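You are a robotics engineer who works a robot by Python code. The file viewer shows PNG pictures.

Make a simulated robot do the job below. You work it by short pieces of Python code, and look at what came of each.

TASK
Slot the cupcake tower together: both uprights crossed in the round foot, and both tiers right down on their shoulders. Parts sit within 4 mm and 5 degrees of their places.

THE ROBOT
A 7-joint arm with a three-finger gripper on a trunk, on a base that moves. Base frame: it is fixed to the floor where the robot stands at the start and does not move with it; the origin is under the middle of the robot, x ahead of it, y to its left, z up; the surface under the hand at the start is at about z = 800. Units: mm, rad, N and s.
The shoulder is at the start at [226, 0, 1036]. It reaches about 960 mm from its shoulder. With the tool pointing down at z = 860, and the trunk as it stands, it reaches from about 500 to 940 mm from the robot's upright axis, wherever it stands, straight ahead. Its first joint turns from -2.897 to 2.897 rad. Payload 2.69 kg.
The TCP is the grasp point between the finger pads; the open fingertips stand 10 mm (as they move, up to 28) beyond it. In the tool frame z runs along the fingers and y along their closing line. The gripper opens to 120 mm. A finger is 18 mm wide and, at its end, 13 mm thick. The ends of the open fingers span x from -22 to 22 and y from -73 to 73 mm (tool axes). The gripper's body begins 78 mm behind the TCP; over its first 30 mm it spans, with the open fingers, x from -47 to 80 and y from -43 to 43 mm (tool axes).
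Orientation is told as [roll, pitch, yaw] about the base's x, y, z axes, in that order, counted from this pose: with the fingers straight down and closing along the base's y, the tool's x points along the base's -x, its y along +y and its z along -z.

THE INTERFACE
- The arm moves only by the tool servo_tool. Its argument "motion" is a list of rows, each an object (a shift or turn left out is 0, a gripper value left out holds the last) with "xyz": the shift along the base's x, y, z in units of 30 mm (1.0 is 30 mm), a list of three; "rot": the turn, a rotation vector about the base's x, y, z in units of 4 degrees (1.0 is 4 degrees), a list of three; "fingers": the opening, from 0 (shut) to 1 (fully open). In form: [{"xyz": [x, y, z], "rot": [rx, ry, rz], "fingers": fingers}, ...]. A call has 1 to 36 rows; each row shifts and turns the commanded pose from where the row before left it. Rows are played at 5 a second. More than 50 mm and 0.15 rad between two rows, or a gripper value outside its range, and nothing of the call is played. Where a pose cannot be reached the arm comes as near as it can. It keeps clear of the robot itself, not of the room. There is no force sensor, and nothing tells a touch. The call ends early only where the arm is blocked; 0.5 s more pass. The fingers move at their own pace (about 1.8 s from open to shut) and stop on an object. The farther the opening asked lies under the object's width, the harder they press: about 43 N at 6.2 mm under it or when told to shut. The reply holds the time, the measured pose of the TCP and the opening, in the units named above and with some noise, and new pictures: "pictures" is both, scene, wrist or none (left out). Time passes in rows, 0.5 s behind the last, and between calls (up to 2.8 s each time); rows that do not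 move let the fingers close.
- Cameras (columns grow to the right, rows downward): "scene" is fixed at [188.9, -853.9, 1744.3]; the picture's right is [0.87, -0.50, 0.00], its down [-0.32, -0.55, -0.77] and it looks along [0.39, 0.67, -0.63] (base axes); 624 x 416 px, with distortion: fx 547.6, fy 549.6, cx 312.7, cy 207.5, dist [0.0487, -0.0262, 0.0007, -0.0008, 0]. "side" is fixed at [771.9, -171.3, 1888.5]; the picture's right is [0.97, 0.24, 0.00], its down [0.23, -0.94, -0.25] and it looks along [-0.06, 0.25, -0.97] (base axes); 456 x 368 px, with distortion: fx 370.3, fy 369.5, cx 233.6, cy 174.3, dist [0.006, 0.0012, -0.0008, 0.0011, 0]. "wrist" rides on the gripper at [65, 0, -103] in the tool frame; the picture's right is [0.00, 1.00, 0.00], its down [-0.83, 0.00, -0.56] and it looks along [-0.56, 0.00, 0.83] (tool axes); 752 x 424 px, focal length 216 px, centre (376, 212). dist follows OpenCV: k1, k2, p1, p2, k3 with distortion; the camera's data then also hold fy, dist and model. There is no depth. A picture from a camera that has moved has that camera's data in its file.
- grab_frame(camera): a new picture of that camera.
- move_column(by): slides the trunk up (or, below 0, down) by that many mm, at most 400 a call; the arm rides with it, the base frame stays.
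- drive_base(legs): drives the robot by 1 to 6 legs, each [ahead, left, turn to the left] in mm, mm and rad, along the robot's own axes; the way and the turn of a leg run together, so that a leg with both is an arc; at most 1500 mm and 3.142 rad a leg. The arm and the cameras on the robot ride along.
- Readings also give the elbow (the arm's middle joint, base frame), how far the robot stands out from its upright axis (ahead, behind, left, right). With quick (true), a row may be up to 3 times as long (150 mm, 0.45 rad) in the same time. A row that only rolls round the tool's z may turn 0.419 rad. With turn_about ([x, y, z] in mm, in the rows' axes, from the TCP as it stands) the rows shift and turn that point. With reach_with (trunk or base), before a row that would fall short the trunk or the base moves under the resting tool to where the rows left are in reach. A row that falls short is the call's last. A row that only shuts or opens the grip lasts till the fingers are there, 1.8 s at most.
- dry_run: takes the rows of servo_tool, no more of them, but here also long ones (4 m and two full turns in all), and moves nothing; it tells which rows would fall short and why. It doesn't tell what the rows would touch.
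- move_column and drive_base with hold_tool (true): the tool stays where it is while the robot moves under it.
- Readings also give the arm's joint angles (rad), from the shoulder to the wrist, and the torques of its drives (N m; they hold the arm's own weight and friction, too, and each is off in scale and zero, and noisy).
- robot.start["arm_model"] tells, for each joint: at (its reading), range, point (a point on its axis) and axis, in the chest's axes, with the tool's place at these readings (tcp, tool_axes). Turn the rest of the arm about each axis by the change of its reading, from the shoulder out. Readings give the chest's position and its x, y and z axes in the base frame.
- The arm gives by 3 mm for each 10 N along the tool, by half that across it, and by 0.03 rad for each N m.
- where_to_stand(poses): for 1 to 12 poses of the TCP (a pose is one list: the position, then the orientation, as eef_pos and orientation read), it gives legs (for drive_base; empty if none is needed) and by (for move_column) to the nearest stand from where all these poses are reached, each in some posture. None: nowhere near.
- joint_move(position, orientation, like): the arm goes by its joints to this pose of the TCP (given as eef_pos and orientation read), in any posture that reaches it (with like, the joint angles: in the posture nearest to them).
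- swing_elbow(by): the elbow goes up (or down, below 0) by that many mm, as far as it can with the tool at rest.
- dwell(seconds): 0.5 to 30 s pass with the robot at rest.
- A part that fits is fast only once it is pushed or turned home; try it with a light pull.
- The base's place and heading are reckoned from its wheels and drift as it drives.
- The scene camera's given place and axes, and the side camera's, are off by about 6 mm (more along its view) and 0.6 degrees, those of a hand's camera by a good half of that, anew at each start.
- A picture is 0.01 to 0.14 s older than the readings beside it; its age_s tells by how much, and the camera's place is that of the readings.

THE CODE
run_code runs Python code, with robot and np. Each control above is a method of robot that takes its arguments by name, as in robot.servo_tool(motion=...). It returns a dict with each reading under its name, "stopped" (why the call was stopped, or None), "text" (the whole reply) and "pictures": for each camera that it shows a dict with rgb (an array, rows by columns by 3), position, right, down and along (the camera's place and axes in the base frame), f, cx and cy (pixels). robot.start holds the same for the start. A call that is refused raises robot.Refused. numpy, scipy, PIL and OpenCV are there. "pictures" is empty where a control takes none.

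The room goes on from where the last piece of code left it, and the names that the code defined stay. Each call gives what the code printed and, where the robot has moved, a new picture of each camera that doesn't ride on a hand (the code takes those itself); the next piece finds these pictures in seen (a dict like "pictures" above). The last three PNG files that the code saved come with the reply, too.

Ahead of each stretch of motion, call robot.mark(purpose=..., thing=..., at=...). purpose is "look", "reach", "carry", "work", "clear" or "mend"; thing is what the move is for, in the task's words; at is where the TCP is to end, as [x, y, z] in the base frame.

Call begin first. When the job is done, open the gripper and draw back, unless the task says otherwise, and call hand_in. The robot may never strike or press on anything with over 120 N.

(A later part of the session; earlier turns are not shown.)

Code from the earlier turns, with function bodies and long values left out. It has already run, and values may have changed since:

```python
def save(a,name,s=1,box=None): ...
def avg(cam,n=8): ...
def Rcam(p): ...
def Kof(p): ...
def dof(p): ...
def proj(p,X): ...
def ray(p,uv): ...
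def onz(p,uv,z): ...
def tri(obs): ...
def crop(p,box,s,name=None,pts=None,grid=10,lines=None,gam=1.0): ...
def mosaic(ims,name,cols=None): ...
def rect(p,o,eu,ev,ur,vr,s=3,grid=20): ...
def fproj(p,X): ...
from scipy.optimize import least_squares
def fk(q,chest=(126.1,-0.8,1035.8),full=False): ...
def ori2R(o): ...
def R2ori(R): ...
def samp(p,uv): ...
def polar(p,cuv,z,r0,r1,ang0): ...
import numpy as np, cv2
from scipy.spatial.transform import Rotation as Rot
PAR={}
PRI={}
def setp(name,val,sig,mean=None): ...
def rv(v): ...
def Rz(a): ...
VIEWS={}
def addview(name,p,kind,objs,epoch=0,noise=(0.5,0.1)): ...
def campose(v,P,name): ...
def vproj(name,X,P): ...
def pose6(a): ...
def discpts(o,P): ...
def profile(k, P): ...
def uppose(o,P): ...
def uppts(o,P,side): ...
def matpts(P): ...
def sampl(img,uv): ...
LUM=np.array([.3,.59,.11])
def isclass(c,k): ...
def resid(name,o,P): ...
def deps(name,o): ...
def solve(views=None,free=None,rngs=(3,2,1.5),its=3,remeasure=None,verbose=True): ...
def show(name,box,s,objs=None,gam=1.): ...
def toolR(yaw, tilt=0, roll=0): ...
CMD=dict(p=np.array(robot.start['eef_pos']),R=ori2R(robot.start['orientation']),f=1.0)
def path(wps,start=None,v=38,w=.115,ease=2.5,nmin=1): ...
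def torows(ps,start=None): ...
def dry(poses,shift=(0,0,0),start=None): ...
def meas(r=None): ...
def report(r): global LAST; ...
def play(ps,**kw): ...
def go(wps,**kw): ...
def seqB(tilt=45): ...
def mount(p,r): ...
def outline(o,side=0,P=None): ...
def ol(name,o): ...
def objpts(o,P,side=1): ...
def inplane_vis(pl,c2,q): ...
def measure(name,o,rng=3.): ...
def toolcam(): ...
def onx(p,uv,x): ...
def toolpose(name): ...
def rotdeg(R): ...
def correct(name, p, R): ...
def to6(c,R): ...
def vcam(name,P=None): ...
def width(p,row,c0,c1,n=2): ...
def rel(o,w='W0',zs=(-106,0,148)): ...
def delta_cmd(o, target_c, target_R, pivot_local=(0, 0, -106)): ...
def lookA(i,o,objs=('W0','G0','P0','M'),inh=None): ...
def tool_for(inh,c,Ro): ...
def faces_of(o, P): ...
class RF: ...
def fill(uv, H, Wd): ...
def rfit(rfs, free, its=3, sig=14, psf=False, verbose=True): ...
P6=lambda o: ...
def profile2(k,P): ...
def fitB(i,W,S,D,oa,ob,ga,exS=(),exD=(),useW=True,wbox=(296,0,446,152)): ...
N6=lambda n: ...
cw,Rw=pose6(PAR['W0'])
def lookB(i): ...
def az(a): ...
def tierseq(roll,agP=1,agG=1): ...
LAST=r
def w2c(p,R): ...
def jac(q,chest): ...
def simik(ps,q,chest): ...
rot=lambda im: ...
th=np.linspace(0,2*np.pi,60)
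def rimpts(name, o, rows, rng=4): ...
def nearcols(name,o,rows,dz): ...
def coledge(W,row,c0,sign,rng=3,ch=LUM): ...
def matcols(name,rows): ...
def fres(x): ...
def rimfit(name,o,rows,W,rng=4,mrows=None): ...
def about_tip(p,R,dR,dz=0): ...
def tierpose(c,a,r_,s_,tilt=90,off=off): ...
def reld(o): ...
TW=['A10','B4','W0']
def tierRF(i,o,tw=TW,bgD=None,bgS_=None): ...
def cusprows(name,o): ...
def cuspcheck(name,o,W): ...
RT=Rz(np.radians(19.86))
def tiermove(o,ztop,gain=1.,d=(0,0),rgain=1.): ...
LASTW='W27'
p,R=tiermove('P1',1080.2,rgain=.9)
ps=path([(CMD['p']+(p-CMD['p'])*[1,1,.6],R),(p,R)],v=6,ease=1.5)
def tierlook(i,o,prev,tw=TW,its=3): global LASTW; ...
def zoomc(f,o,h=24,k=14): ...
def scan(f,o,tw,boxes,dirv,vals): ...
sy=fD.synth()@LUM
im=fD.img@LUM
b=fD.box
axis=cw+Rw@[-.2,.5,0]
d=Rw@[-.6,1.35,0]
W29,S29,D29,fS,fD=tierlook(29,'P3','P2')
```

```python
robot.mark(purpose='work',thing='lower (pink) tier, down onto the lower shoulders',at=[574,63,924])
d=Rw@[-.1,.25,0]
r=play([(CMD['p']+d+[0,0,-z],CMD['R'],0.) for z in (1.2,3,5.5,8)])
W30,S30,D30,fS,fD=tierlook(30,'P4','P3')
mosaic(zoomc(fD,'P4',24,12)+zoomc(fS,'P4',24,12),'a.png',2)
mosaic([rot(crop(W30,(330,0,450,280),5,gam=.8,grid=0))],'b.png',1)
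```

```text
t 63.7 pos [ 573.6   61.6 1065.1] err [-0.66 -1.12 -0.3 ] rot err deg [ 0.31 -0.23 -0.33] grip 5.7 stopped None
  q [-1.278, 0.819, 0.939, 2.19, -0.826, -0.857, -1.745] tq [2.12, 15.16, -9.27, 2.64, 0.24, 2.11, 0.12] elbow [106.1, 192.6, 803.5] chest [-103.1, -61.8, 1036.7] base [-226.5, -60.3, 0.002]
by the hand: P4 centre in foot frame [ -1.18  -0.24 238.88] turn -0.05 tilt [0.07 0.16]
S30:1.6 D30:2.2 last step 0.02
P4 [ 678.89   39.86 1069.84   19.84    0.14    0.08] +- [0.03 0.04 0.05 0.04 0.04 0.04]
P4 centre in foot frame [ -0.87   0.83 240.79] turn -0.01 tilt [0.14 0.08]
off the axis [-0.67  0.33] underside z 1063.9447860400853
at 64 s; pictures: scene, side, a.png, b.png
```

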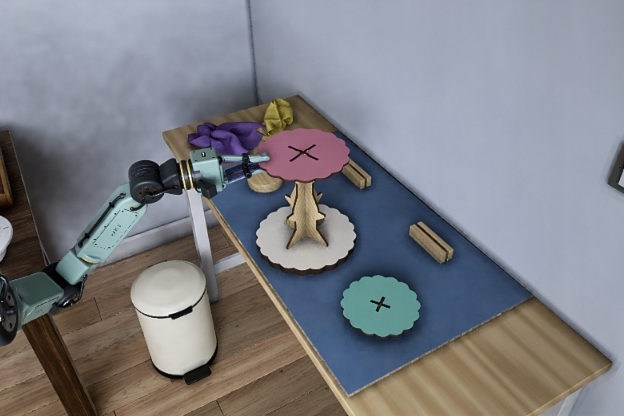

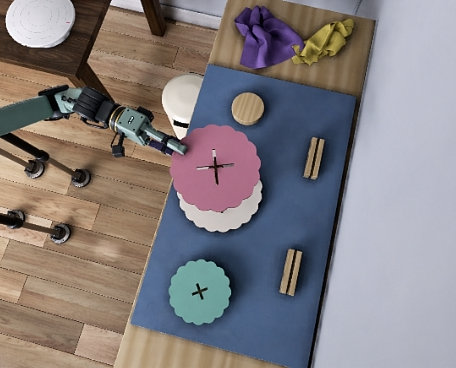

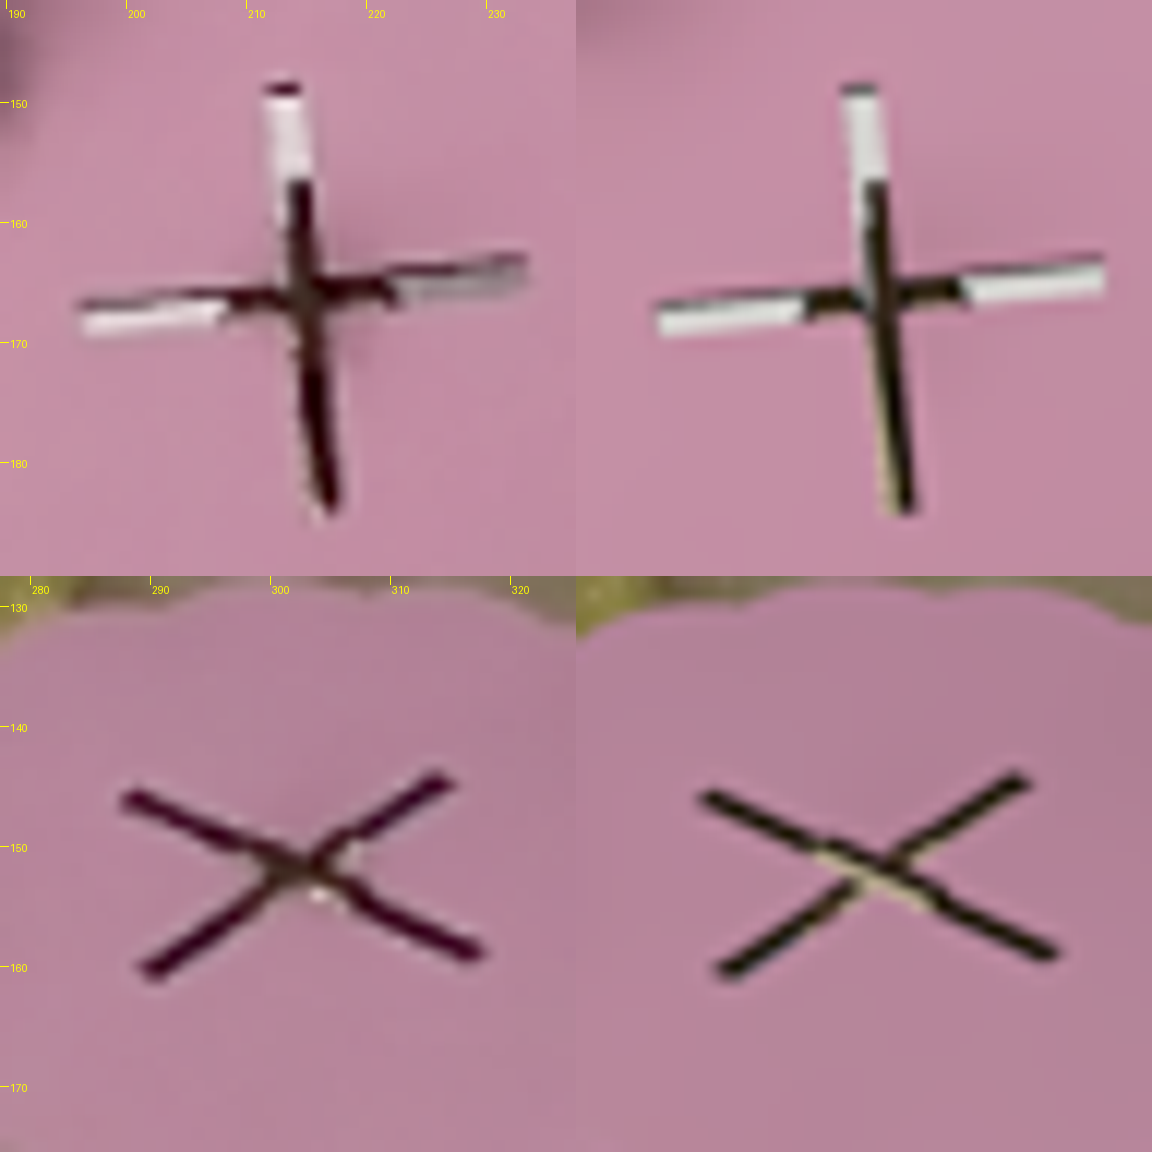

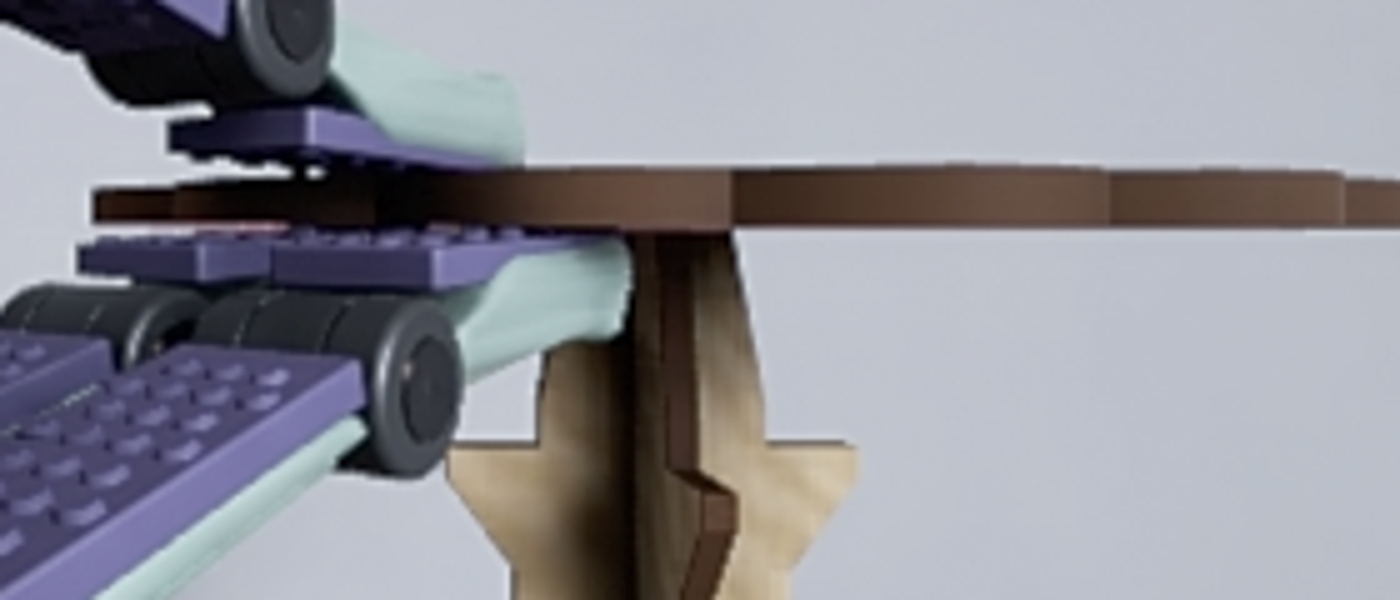

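```python
d=Rw@[.5,-.3,0]
r=go([(CMD['p']+d+[0,0,-38],)],v=8,ease=2)
W31,S31,D31,fS,fD=tierlook(31,'P5','P4')
mosaic(zoomc(fD,'P5',24,12)+zoomc(fS,'P5',24,12),'a.png',2)
mosaic([rot(crop(W31,(300,0,450,280),5,gam=.8,grid=0))],'b.png',1)
```

```text
t 65.4 pos [ 574.2   60.7 1028.4] err [-0.63 -1.91  1.  ] rot err deg [0.2  0.09 0.13] grip 5.7 stopped None
  q [-1.319, 0.73, 1.004, 2.194, -0.796, -0.815, -1.682] tq [1.96, 13.54, -8.01, 3.4, 0.14, 2.01, 0.13] elbow [90.4, 177.4, 780.7] chest [-103.1, -61.8, 1036.4] base [-226.5, -60.3, 0.002]
by the hand: P5 centre in foot frame [ -0.14   0.89 203.57] turn 0.5 tilt [0.1  0.27]
S31:2.0 D31:2.3 last step 0.01
P5 [ 680.46   40.07 1032.35   20.14    0.01    0.18] +- [0.04 0.04 0.06 0.05 0.04 0.04]
P5 centre in foot frame [  0.67   0.49 203.29] turn 0.29 tilt [0.01 0.18]
off the axis [ 0.87 -0.01] underside z 1026.4493465489559
at 65 s; pictures: scene, side, a.png, b.png
```

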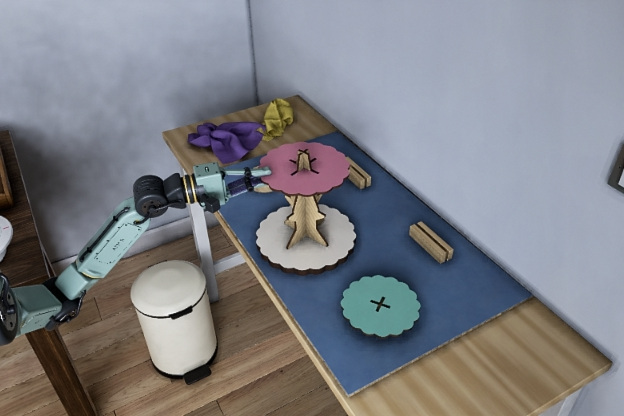

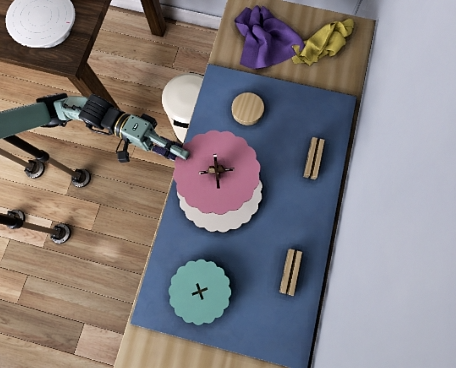

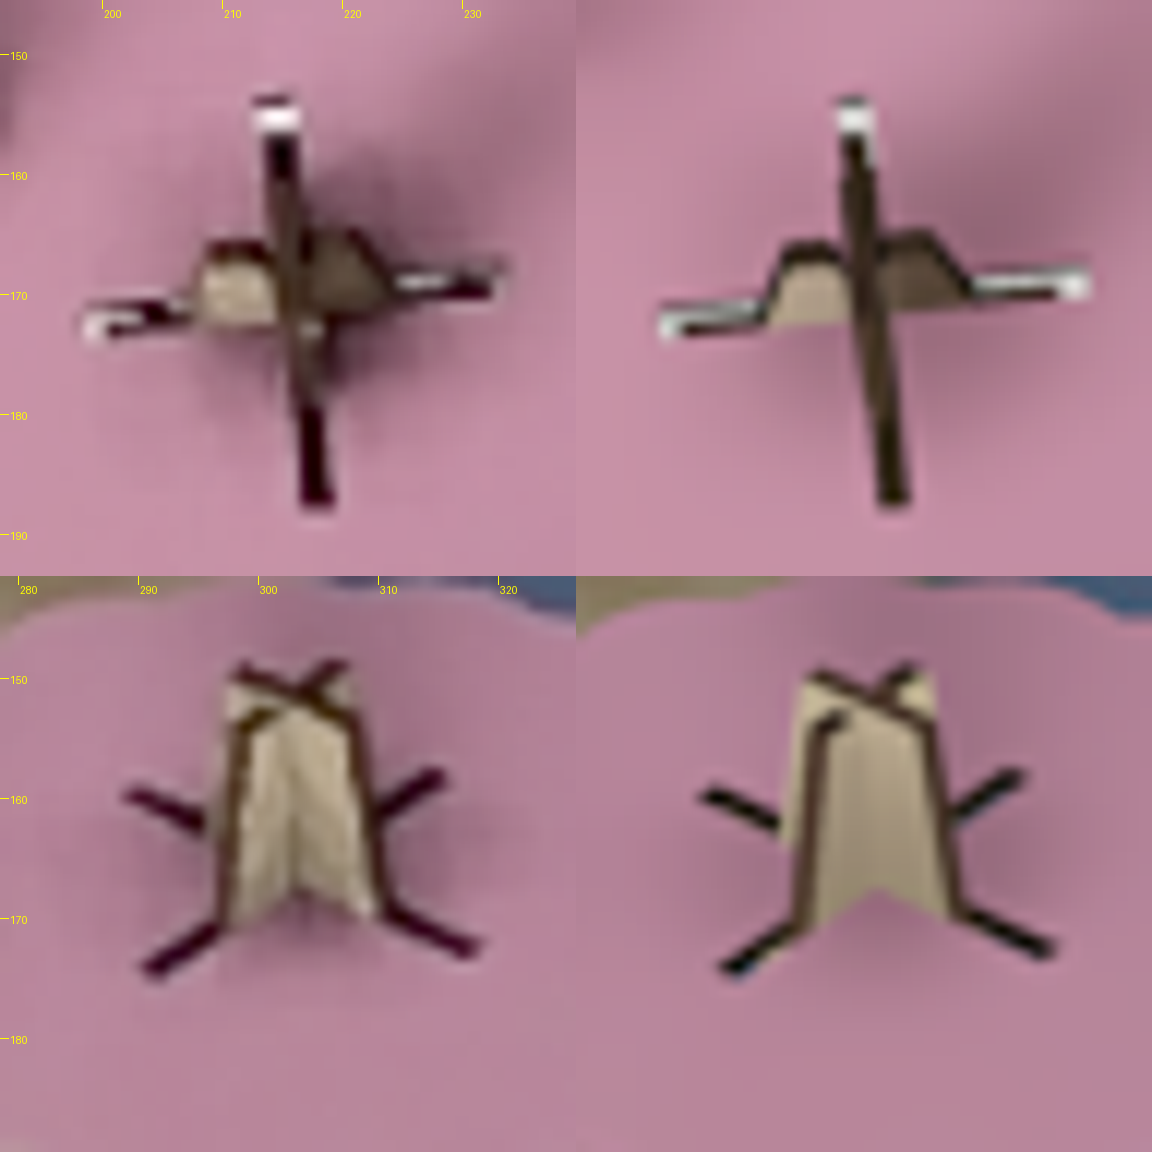

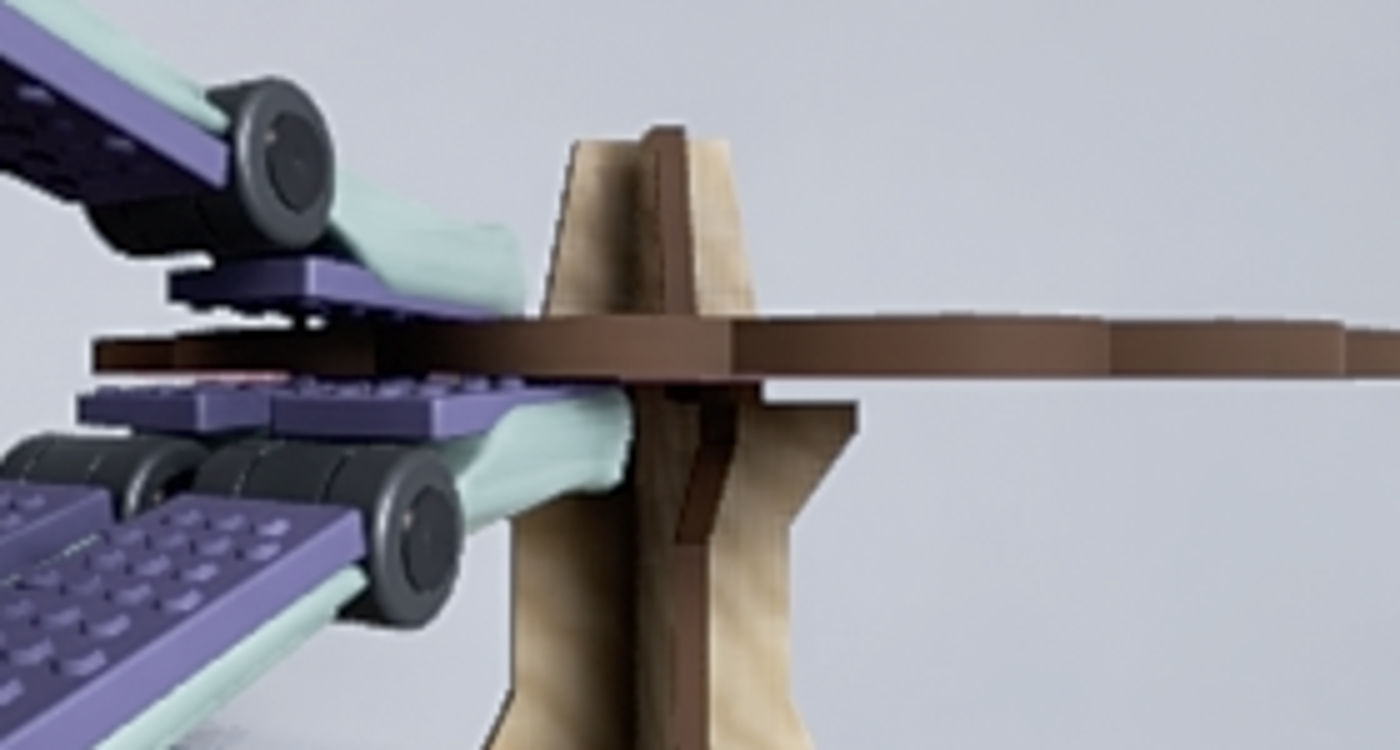

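```python
p,R=tiermove('P5',1032.35-1.2,gain=.7,rgain=.8); print(p-CMD['p'],rotdeg(R@CMD['R'].T))
r=play([(p+[0,0,-z],R,0.) for z in (0,1.5,4,7,10)])
W32,S32,D32,fS,fD=tierlook(32,'P6','P5')
mosaic([rot(crop(W32,(300,0,450,280),5,gam=.8,grid=0))],'b.png',1)
```

```text
[-0.46  0.2  -1.45] [-0.01 -0.14 -0.23]
t 66.8 pos [ 574.4   61.6 1015.8] err [ 0.03 -1.21 -0.15] rot err deg [ 0.18  0.07 -0.16] grip 5.7 stopped None
  q [-1.34, 0.7, 1.026, 2.189, -0.817, -0.792, -1.635] tq [1.02, 13.03, -8.1, 4.19, -0.02, 2.24, 0.13] elbow [83.6, 174.5, 772.2] chest [-103.1, -61.8, 1036.4] base [-226.5, -60.3, 0.002]
by the hand: P6 centre in foot frame [  0.07   0.49 190.15] turn -0.23 tilt [-0.23 -0.04]
S32:2.5 D32:2.4 last step 0.01
P6 [ 679.81   39.96 1020.74   19.66   -0.12    0.1 ] +- [0.04 0.05 0.06 0.05 0.04 0.04]
P6 centre in foot frame [  0.03   0.6  191.68] turn -0.19 tilt [-0.12  0.1 ]
off the axis [0.23 0.1 ] underside z 1014.8376967336224
at 67 s; pictures: scene, side, b.png
```

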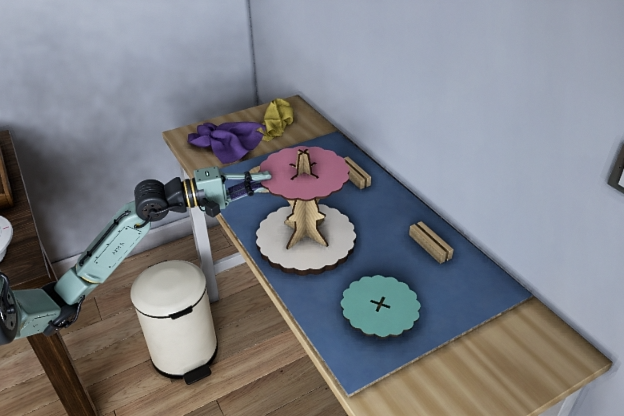

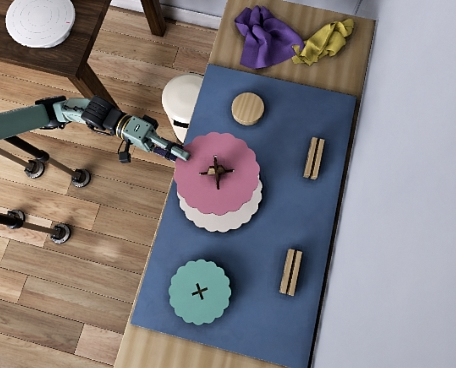

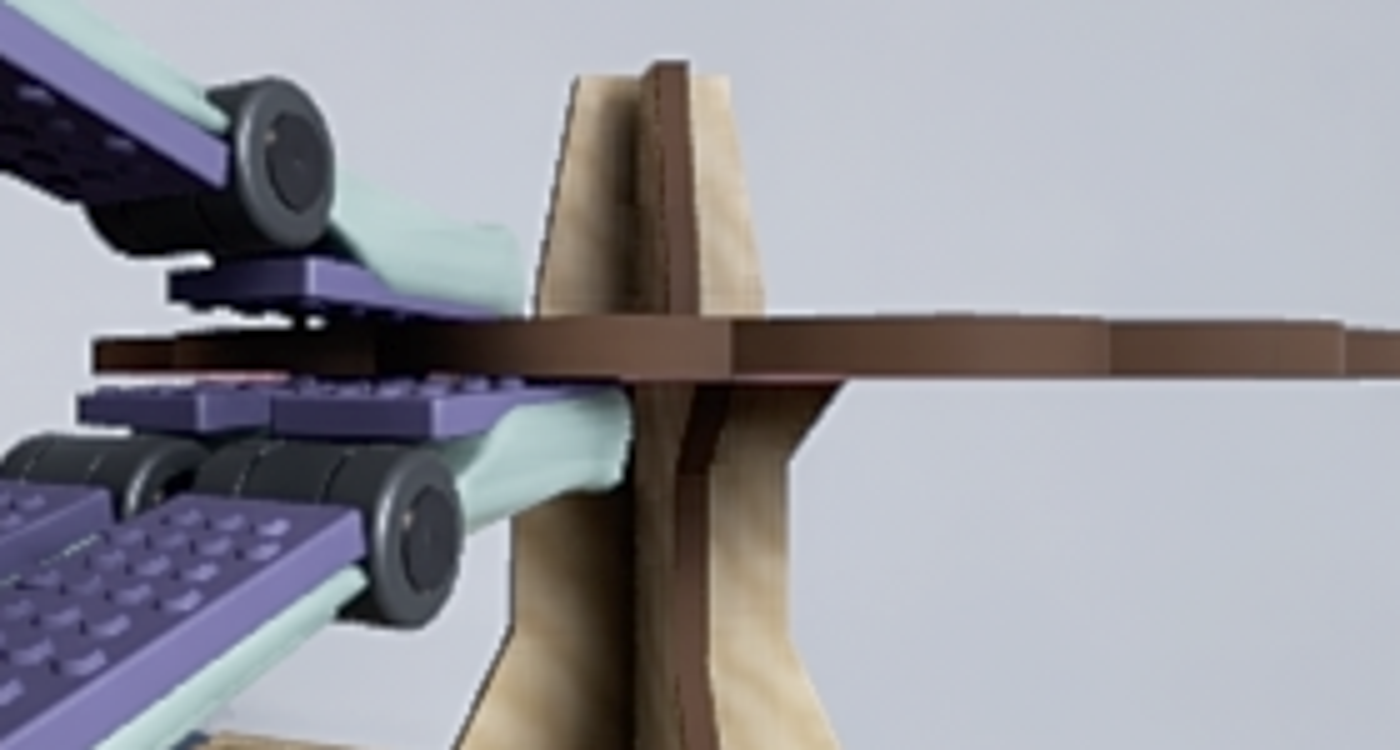

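```python
r=go([(CMD['p']+Rw@[-.2,0,0]+[0,0,-88],)],v=11,ease=2.5)
W33,S33,D33,fS,fD=tierlook(33,'P7','P6')
mosaic([rot(crop(W33,(200,0,520,280),4,gam=.8,grid=0))],'b.png',1)
```

```text
t 69.3 pos [574.2  60.5 928.8] err [ 0.02 -2.24  0.85] rot err deg [ 0.18  0.07 -0.16] grip 5.7 stopped None
  q [-1.503, 0.518, 1.223, 2.143, -0.864, -0.665, -1.389] tq [1.46, 9.76, -7.37, 6.06, -0.42, 2.04, 0.17] elbow [39.5, 127.4, 729.8] chest [-103.1, -61.8, 1036.6] base [-226.5, -60.3, 0.002]
by the hand: P7 centre in foot frame [ -0.51  -1.47 105.56] turn -0.21 tilt [-0.06  0.14]
S33:2.1 D33:2.6 last step 0.02
P7 [679.87  39.04 933.45  19.61  -0.13   0.01] +- [0.05 0.05 0.08 0.06 0.04 0.04]
P7 centre in foot frame [ -0.24  -0.28 104.39] turn -0.24 tilt [-0.13  0.01]
off the axis [-0.04 -0.78] underside z 927.5500680812553
at 69 s; pictures: scene, side, b.png
```

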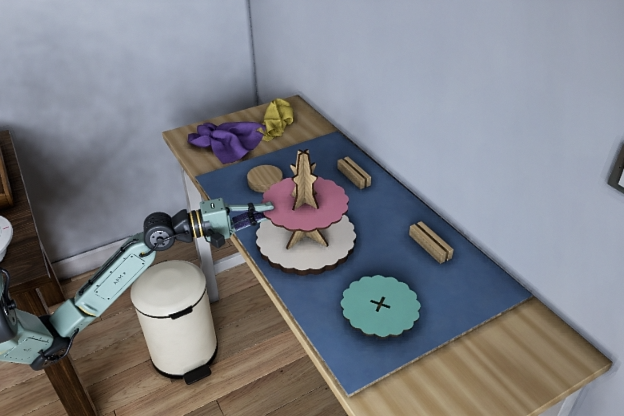

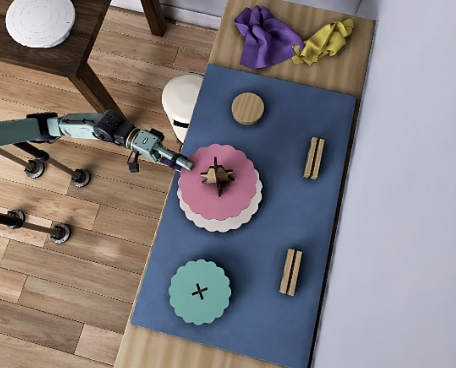

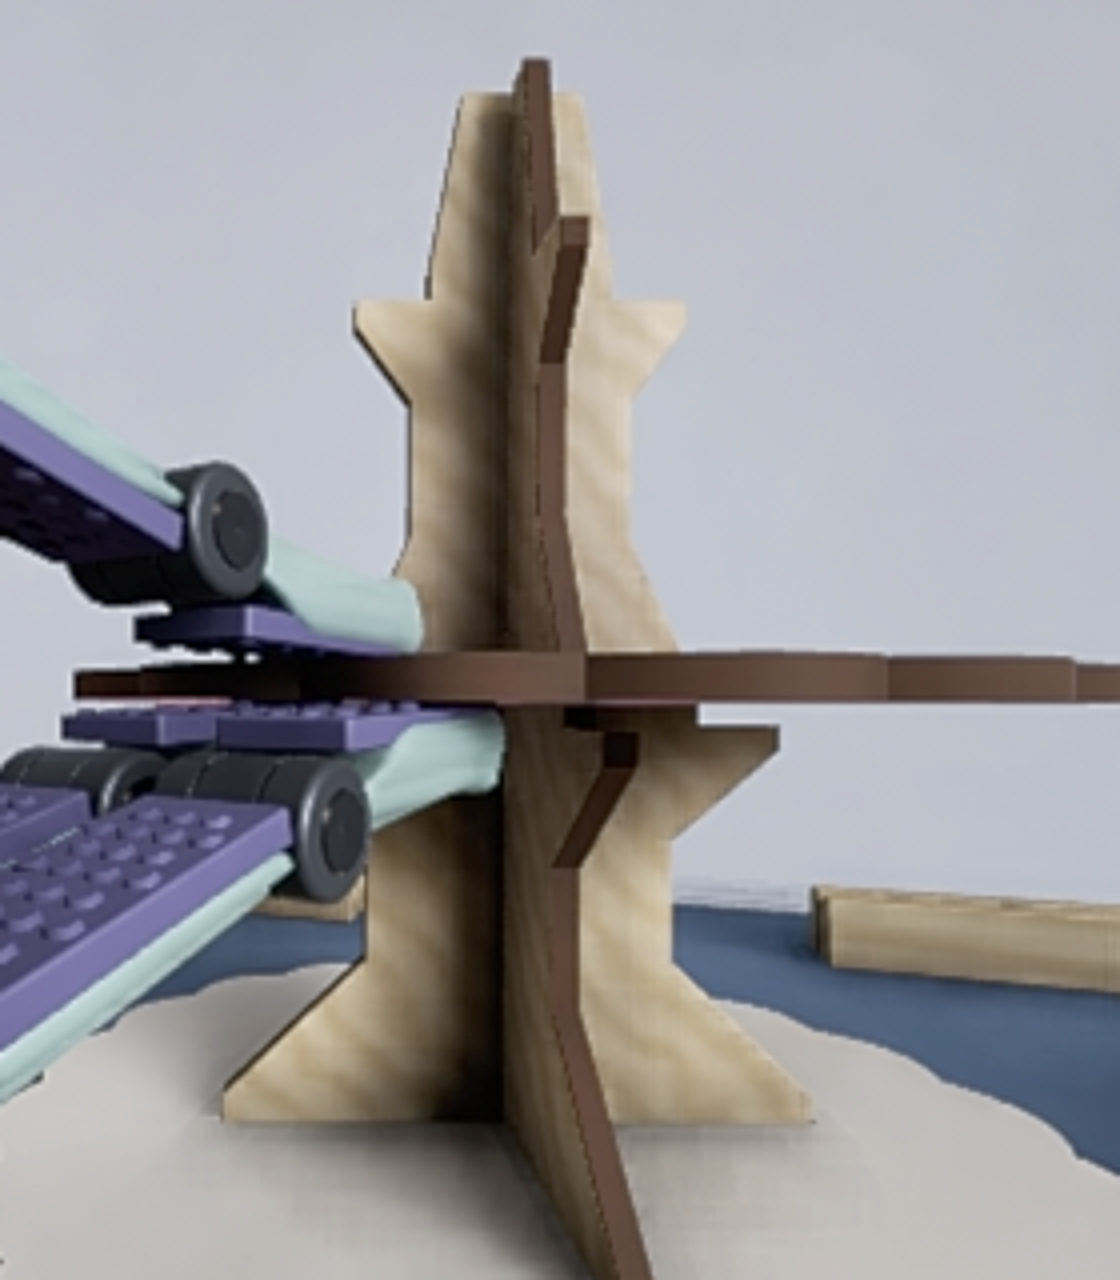

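```python
d=Rw@[0,.5,0]
r=play([(CMD['p']+d+[0,0,-z],CMD['R'],0.) for z in (2,4,5.5)])
W34,S34,D34,fS,fD=tierlook(34,'P8','P7')
mosaic([rot(crop(W34,(320,0,450,280),5,gam=.8,grid=0))],'b.png',1)
```

```text
t 70.2 pos [573.4  61.3 923.8] err [-0.61 -1.91  1.35] rot err deg [ 0.03 -0.31 -0.1 ] grip 5.7 stopped None
  q [-1.518, 0.51, 1.237, 2.135, -0.881, -0.651, -1.361] tq [1.52, 9.62, -7.5, 5.42, -0.31, 1.87, 0.03] elbow [41.2, 123.2, 725.7] chest [-103.2, -61.9, 1036.6] base [-226.5, -60.3, 0.002]
by the hand: P8 centre in foot frame [ -0.02   1.55 100.36] turn -0.27 tilt [-0.06 -0.24]
S34:2.1 D34:2.6 last step 0.03
P8 [679.4   40.2  928.87  19.67  -0.12  -0.08] +- [0.05 0.06 0.08 0.06 0.04 0.04]
P8 centre in foot frame [-0.29  0.97 99.82] turn -0.18 tilt [-0.12 -0.08]
off the axis [-0.09  0.47] underside z 922.9737218771954
at 70 s; pictures: scene, side, b.png
```

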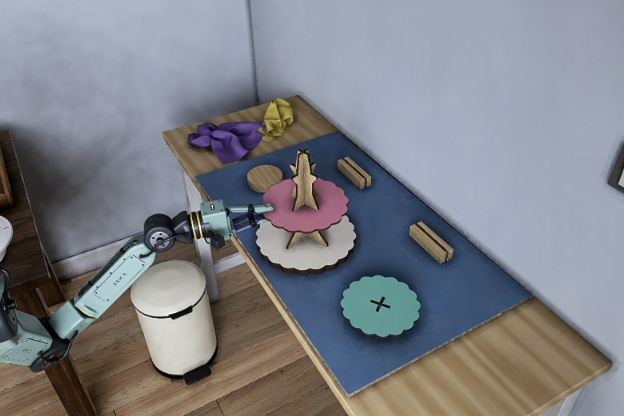

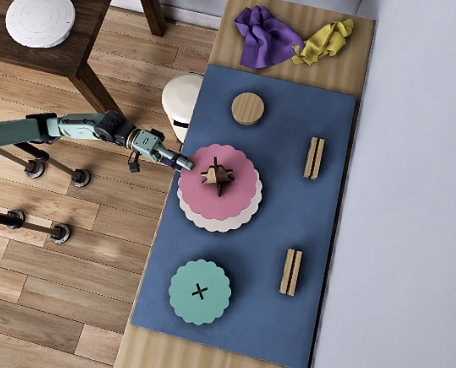

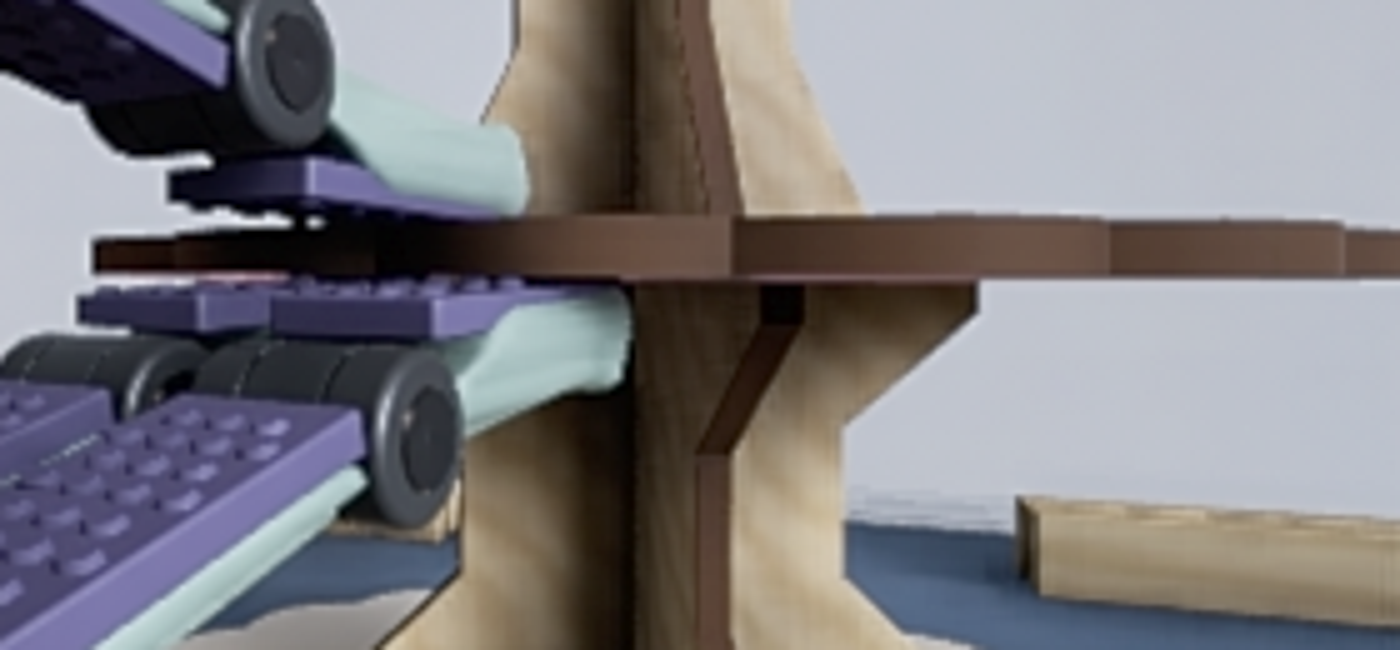

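```python
offG=np.array([4.5,2.4,2.5])
RG=toolR(1.1,81,-90); cG=PAR['G0'][:3].copy()
tipG=np.r_[(cG-az(1.1)*59)[:2],837.3]; gG=tipG-RG[:,2]*28; preG=gG-az(1.1)*50+[0,0,1.5]
p0,R0=CMD['p']+[0,0,.8],CMD['R'].copy()
wG=[(p0-R0[:,2]*48,R0),(np.array([515,-80,892.])-offG,toolR(-8,86,-90)),(preG+[-28,14,5]-offG,toolR(0,81.5,-90)),(preG-offG,RG)]
aG=1.1+19.85-PAR['G0'][3]
rest=[(gG-offG,RG),tierpose((699,-249,880),1.1,87,0,90,offG),tierpose((697,-225,1050),-3,87,0,90,offG),tierpose((690,-110,1106),-8,87,0,90,offG),tierpose((679.7,39.7,1092),aG,87,0,90,offG),tierpose((679.7,39.7,1024),aG,87,0,90,offG),tierpose((600,60,1024),aG,87,0,90,offG)]
dry(wG+rest)
ps=path(wG,v=34,w=.1); print(len(ps))
o=simik(ps+path(rest,start=dict(p=wG[-1][0],R=RG,f=0),v=20),LAST['joint angles'],np.array(LAST['chest position'])); print(o[::3])
```

```text
every row is in reach
15
[[  -1.55    0.5     1.25    2.15   -0.89   -0.66   -1.35   34.35  119.15  725.73]
 [  -1.8     0.28    1.45    2.35   -0.77   -0.83   -1.31    6.72   48.56  692.32]
 [  -2.06    0.19    2.      2.45   -0.29   -0.84   -1.54   -0.96    1.55  680.51]
 [  -2.01    0.13    2.31    2.41    0.26   -0.89   -1.86   11.14  -31.08  676.5 ]
 [  -1.92   -0.07    2.44    2.2     0.67   -0.95   -2.04   35.83 -102.79  679.34]
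 [  -1.94   -0.16    2.43    2.11    0.68   -0.9    -2.     49.31 -132.46  685.75]
 [  -2.02   -0.28    2.41    1.97    0.65   -0.78   -1.92   72.   -162.46  697.39]
 [  -2.05   -0.31    2.43    2.02    0.65   -0.71   -1.88   80.03 -172.51  702.43]
 [  -2.12   -0.42    2.48    2.09    0.53   -0.82   -1.68  104.34 -196.7   718.64]
 [  -2.19   -0.54    2.52    2.13    0.43   -0.95   -1.51  134.61 -219.45  741.61]
 [  -2.29   -0.65    2.54    2.18    0.3    -1.09   -1.35  169.55 -229.72  766.74]
 [  -2.41   -0.71    2.53    2.23    0.13   -1.22   -1.22  202.13 -218.8   783.52]
 [  -2.54   -0.76    2.48    2.25   -0.05   -1.34   -1.12  230.33 -196.39  795.34]
 [  -2.67   -0.79    2.42    2.24   -0.22   -1.44   -1.04  251.66 -167.    802.44]
 [  -2.8    -0.83    2.36    2.19   -0.38   -1.53   -0.96  270.89 -134.38  811.98]
 [  -2.87   -0.81    2.29    2.14   -0.52   -1.56   -0.89  270.14 -110.47  804.75]
 [  -2.82   -0.68    2.21    2.16   -0.62   -1.48   -0.84  234.74 -112.43  768.9 ]
 [  -2.84   -0.62    2.15    2.3    -0.71   -1.59   -0.89  220.75 -100.86  755.25]]
at 70 s; pictures: scene, side
```

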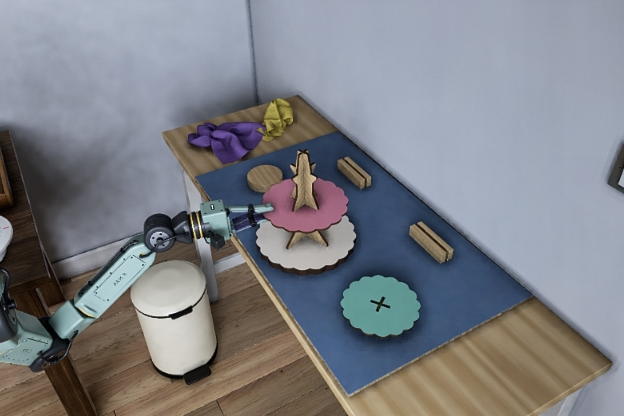

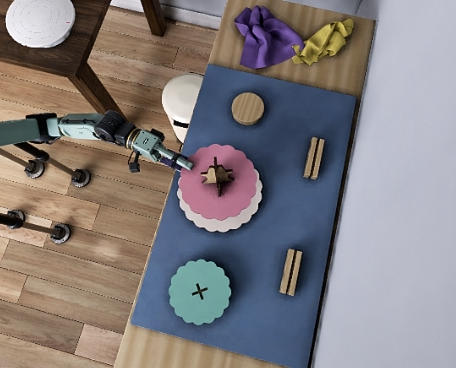

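```python
robot.mark(purpose='clear',thing='lower (pink) tier',at=[float(x) for x in wG[0][0]])
r=play([(p0,R0,.17),(p0,R0,.17)])
robot.mark(purpose='reach',thing='upper (green) tier',at=[float(x) for x in gG-offG])
ps=path([x+(.17,) for x in wG],v=30,w=.1); print([x[0].round().tolist() for x in ps[:6]])
t=robot.dry_run(motion=torows(ps))['text']; print(t); assert 'every row' in t
r=play(ps)
W35=avg('wrist',8); S35=avg('scene',12); D35=avg('side',12)
mosaic([rot(crop(W35,(150,0,520,340),3,gam=.8,grid=0))],'b.png',1)
```

```text
t 70.9 pos [573.2  64.3 923.8] err [-0.81  1.09  0.55] rot err deg [ 0.03 -0.31 -0.1 ] grip 19.9 stopped None
  q [-1.522, 0.51, 1.237, 2.136, -0.885, -0.653, -1.358] tq [2.88, 10.21, -6.91, 6.11, -0.31, 1.69, 0.02] elbow [40.5, 122.3, 728.0] chest [-103.2, -61.8, 1036.6] base [-226.5, -60.3, 0.002]
[[569.0, 65.0, 923.0], [553.0, 70.0, 923.0], [525.0, 73.0, 923.0], [518.0, 47.0, 917.0], [515.0, 20.0, 912.0], [513.0, -7.0, 906.0]]
every row is in reach
t 74.8 pos [ 557.4 -253.7  839.9] err [-0.38  0.15 -0.78] rot err deg [ 0.17 -0.07 -0.11] grip 19.9 stopped None
  q [-1.674, -0.208, 2.124, 2.119, 0.677, -0.864, -1.93] tq [2.02, -6.8, -0.46, 6.61, 0.24, 1.73, 0.18] elbow [34.6, -151.8, 686.3] chest [-103.2, -61.8, 1036.3] base [-226.5, -60.3, 0.002]
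at 75 s; pictures: scene, side, b.png
```

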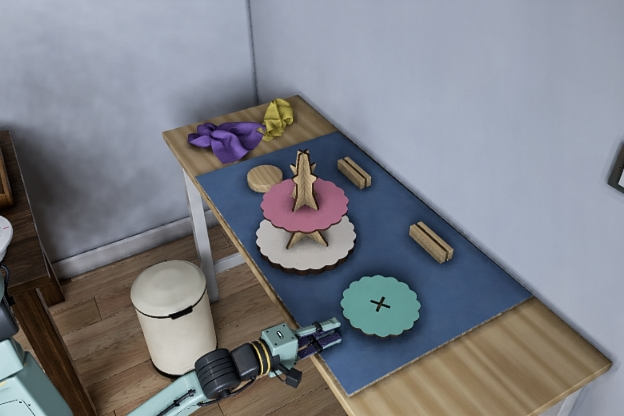

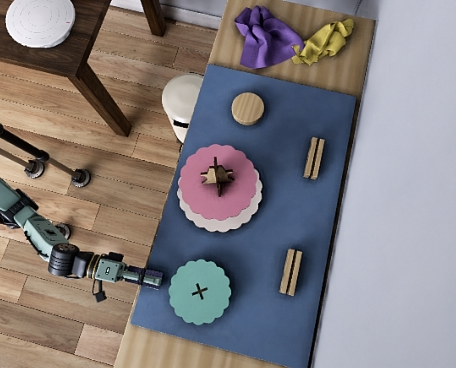

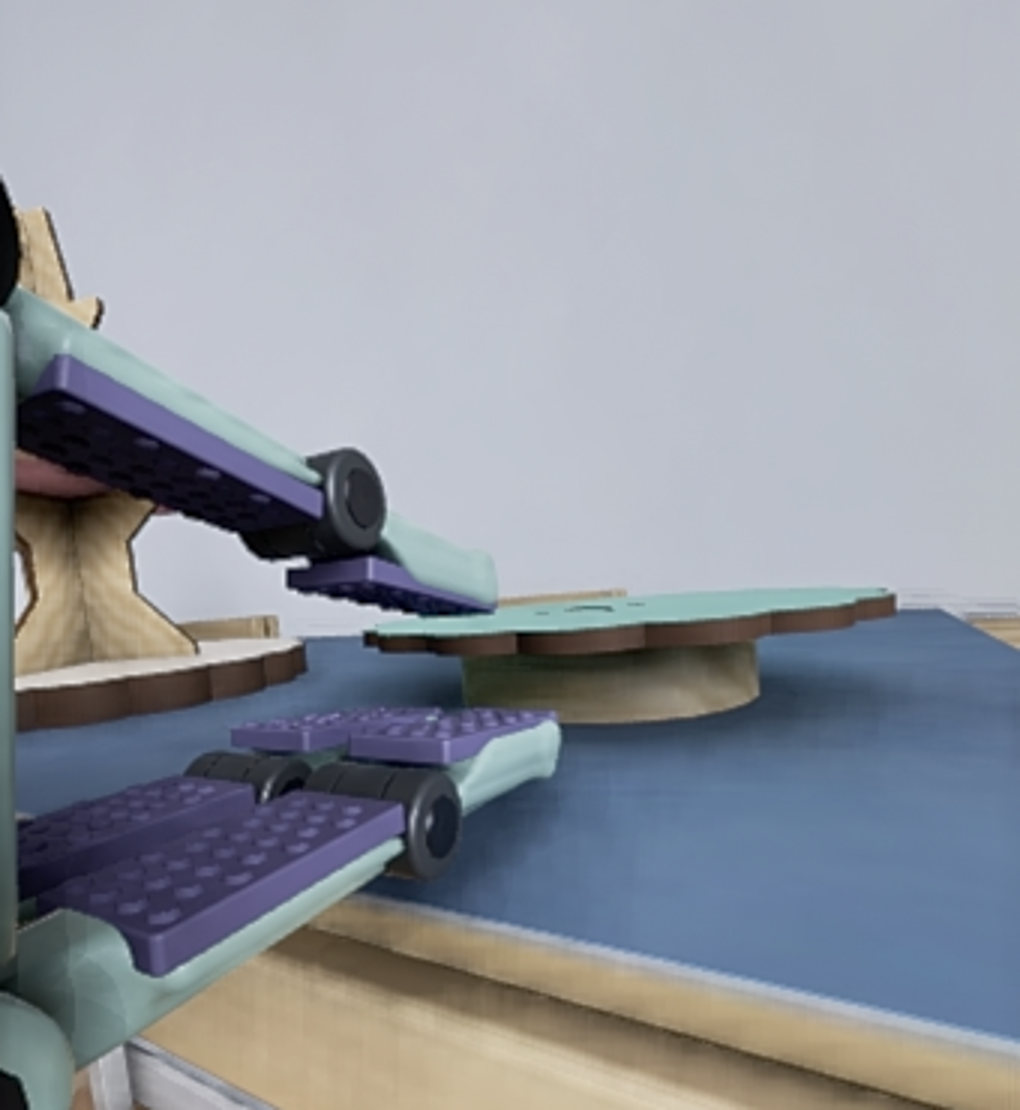

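```python
addview('W35',W35,'wrist',['G0'],epoch=2,noise=(1.5,.15)); PAR['n_W35'][:]=[-.7,-.4,2.1,.1,-.1,-.1]
def cuspmeas(name,o,W,rng=5):
    out=[]
    for j,(u,v_) in enumerate(cusprows(name,o)):
        if 8<v_<300:
            a=W['rgb'][:,int(round(u))-1:int(round(u))+2].astype(float).mean(1)@LUM; g=np.abs(np.diff(a)); i0=int(round(v_)); i=i0-rng+np.argmax(g[i0-rng:i0+rng]); w=g[i-1:i+2]
            if g[i]>5: out.append((j,(w*(np.arange(i-1,i+2)+.5)).sum()/w.sum()))
    return out
def rimfit2(name,o,rows,W,mrows=None,skip=()):
    n0=PAR['n_'+name].copy()
    for it in range(3):
        top=nearcols(name,o,rows,0); ok=np.isfinite(top); rr=rows[ok]; m=np.array([coledge(W,r_,c,-1,5) for r_,c in zip(rr,top[ok])]); rr=rr[m[:,1]>15]; m=m[m[:,1]>15,0]
        if mrows is not None: mm=np.array([coledge(W,r_,c,1,8,np.array([1,0,0.]))[0] for r_,c in zip(mrows,matcols(name,mrows))])
        cm=[c for c in cuspmeas(name,o,W) if c[0] not in skip] if it else []
        def fres(x):
            PAR['n_'+name][:]=x; cr=cusprows(name,o)
            return np.r_[np.nan_to_num(nearcols(name,o,rr,0)-m)/.3,(matcols(name,mrows)-mm)/2 if mrows is not None else [],[(cr[j,1]-v_)/.4 for j,v_ in cm],(x-n0)/[2,2,2,.15,.15,.15]]
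        s=least_squares(fres,PAR['n_'+name].copy(),loss='soft_l1',x_scale=[1,1,1,.2,.2,.2]); e=fres(s.x)
    print(name,s.x,'n',len(rr),'rms',(e[:len(rr)]*.3).std().round(2),'rest',e[len(rr):-6])
rimfit2('W35','G0',np.arange(48,215,4),W35,mrows=np.arange(12,200,16))
tp,tR=toolpose('W35'); print('tool',tp,tp-preG,rotdeg(tR@RG.T))
c_,R_=pose6(PAR['G0']); L=[vproj('W35',(rimpts('W35','G0',0)+[0,0,dz])@R_.T+c_,PAR) for dz in (0,-6)]
L+=[vproj('W35',np.c_[c_[0]+50*np.cos(th),c_[1]+50*np.sin(th),0*th+810.5],PAR),vproj('W35',np.array([[535,y,810.5] for y in (-330,-280,-200)]),PAR)]
addview('D35',D35,'side',[]); addview('S35',S35,'scene',[])
def fingerlines(n,tp,tR,w): 
    return [vproj(n,tp+np.array([[x0,y,-20],[x0,y,27.5],[x1,y,27.5],[x1,y,-20]])@tR.T,PAR) for x0,x1,y in ((-9,9,-w/2-13),(4,22,w/2),(-22,-4,w/2))]
mosaic([rot(crop(W35,(335,20,500,240),6,lines=L,gam=.7,grid=0,pts=cusprows('W35','G0')))],'a.png',1)
mosaic([crop(D35,(125,255,200,310),9,lines=fingerlines('D35',tp,tR,20)),crop(S35,(285,300,365,365),9,lines=fingerlines('S35',tp,tR,20))],'b.png')
```

```text
W35 [-1.98  0.61  2.3   0.03 -0.09 -0.1 ] n 42 rms 0.1 rest [-0.04  0.06 -0.21 -0.04  0.11  0.12 -0.07  0.12  0.14  0.01  0.09  0.07 -7.42  1.86  0.41 -0.38 -1.34  0.96]
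tool [ 561.21 -250.6   842.13] [-1.07  0.85 -1.05] [ 0.27 -0.32 -0.35]
at 75 s; pictures: a.png, b.png
```

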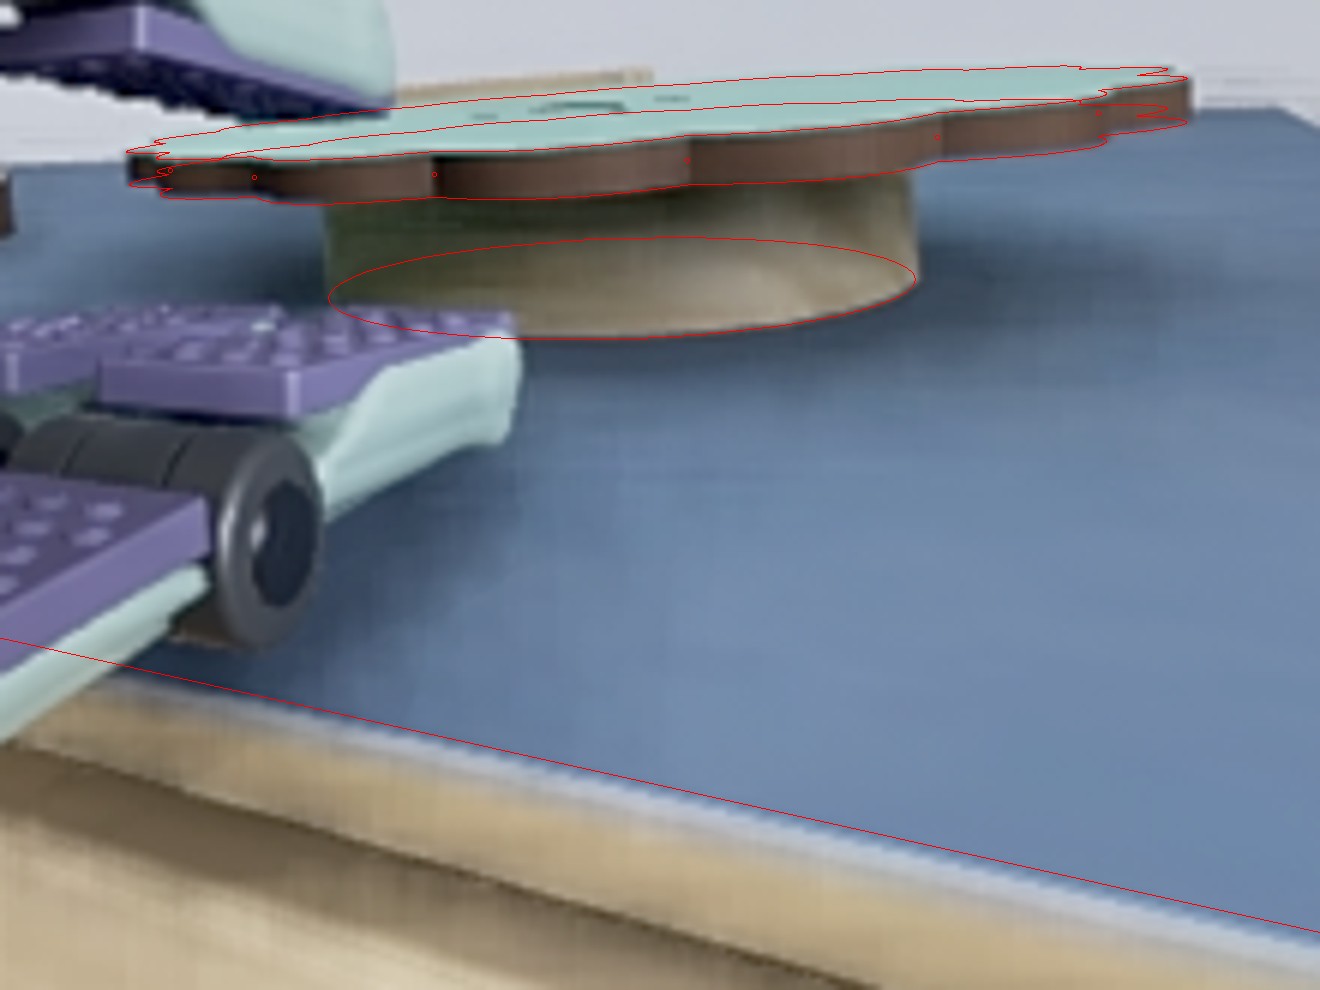

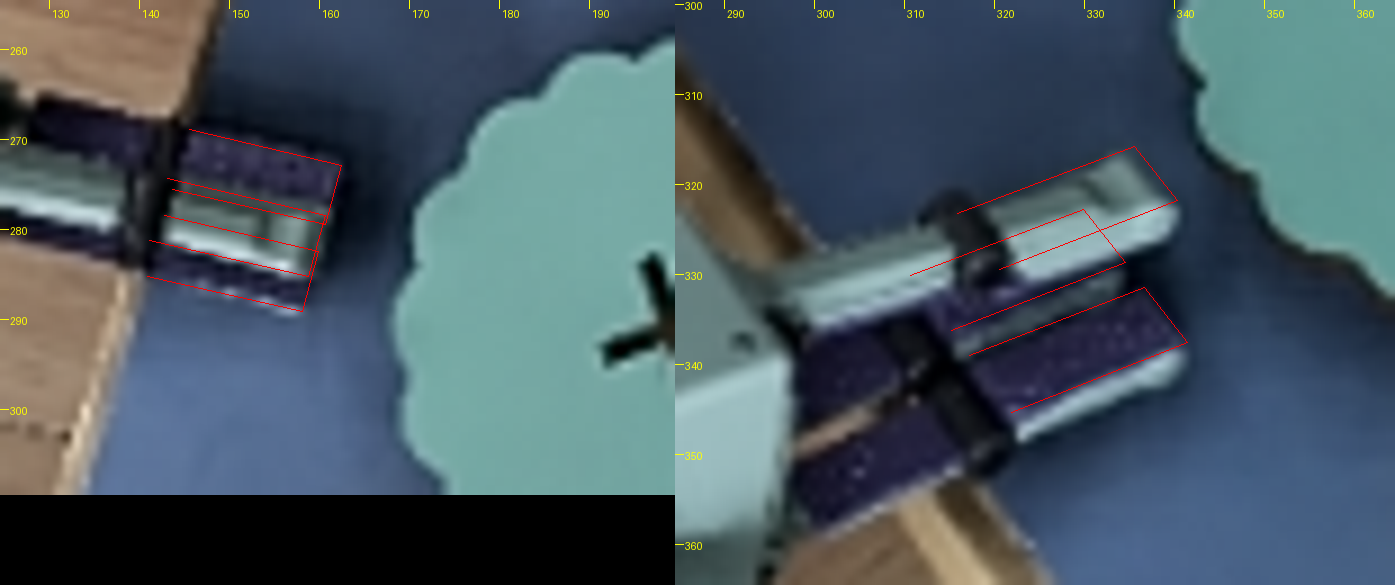

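```python
dp=gG-tp+[0,0,.4]; print(dp)
Rn=rv(np.radians([-.2,.25,.25]))@CMD['R']
ps=[(a,b,.13) for a,b,_ in path([(CMD['p']+dp,Rn)],v=14,ease=2)]
r=play(ps)
W36=avg('wrist',8); addview('W36',W36,'wrist',['G0'],epoch=2,noise=(1.5,.15)); PAR['n_W36'][:]=PAR['n_W35']
rimfit2('W36','G0',np.arange(16,150,4),W36,skip=(0,))
tp,tR=toolpose('W36'); print('tool',tp,tp-gG,rotdeg(tR@RG.T))
L=[vproj('W36',(rimpts('W36','G0',0)+[0,0,dz])@R_.T+c_,PAR) for dz in (0,-6)]
mosaic([rot(crop(W36,(320,0,530,330),4,gam=.7,grid=0,lines=L))],'a.png',1)
```

```text
[51.06  0.11 -0.05]
t 76.3 pos [ 609.2 -252.   841.4] err [0.36 1.74 0.77] rot err deg [-0.03 -0.04  0.15] grip 16.0 stopped None
  q [-1.831, -0.379, 2.155, 1.972, 0.621, -0.761, -1.78] tq [1.96, -9.99, 2.02, 7.48, 0.08, 1.7, 0.09] elbow [63.3, -198.8, 706.7] chest [-103.2, -61.8, 1036.2] base [-226.5, -60.3, 0.002]
W36 [-1.78  0.12  1.85  0.02 -0.05 -0.05] n 30 rms 0.09 rest [ 0.32 -0.5  -1.75  4.24]
tool [ 612.94 -249.9   843.17] [0.67 0.59 1.49] [-0.16  0.09  0.37]
at 76 s; pictures: scene, side, a.png
```

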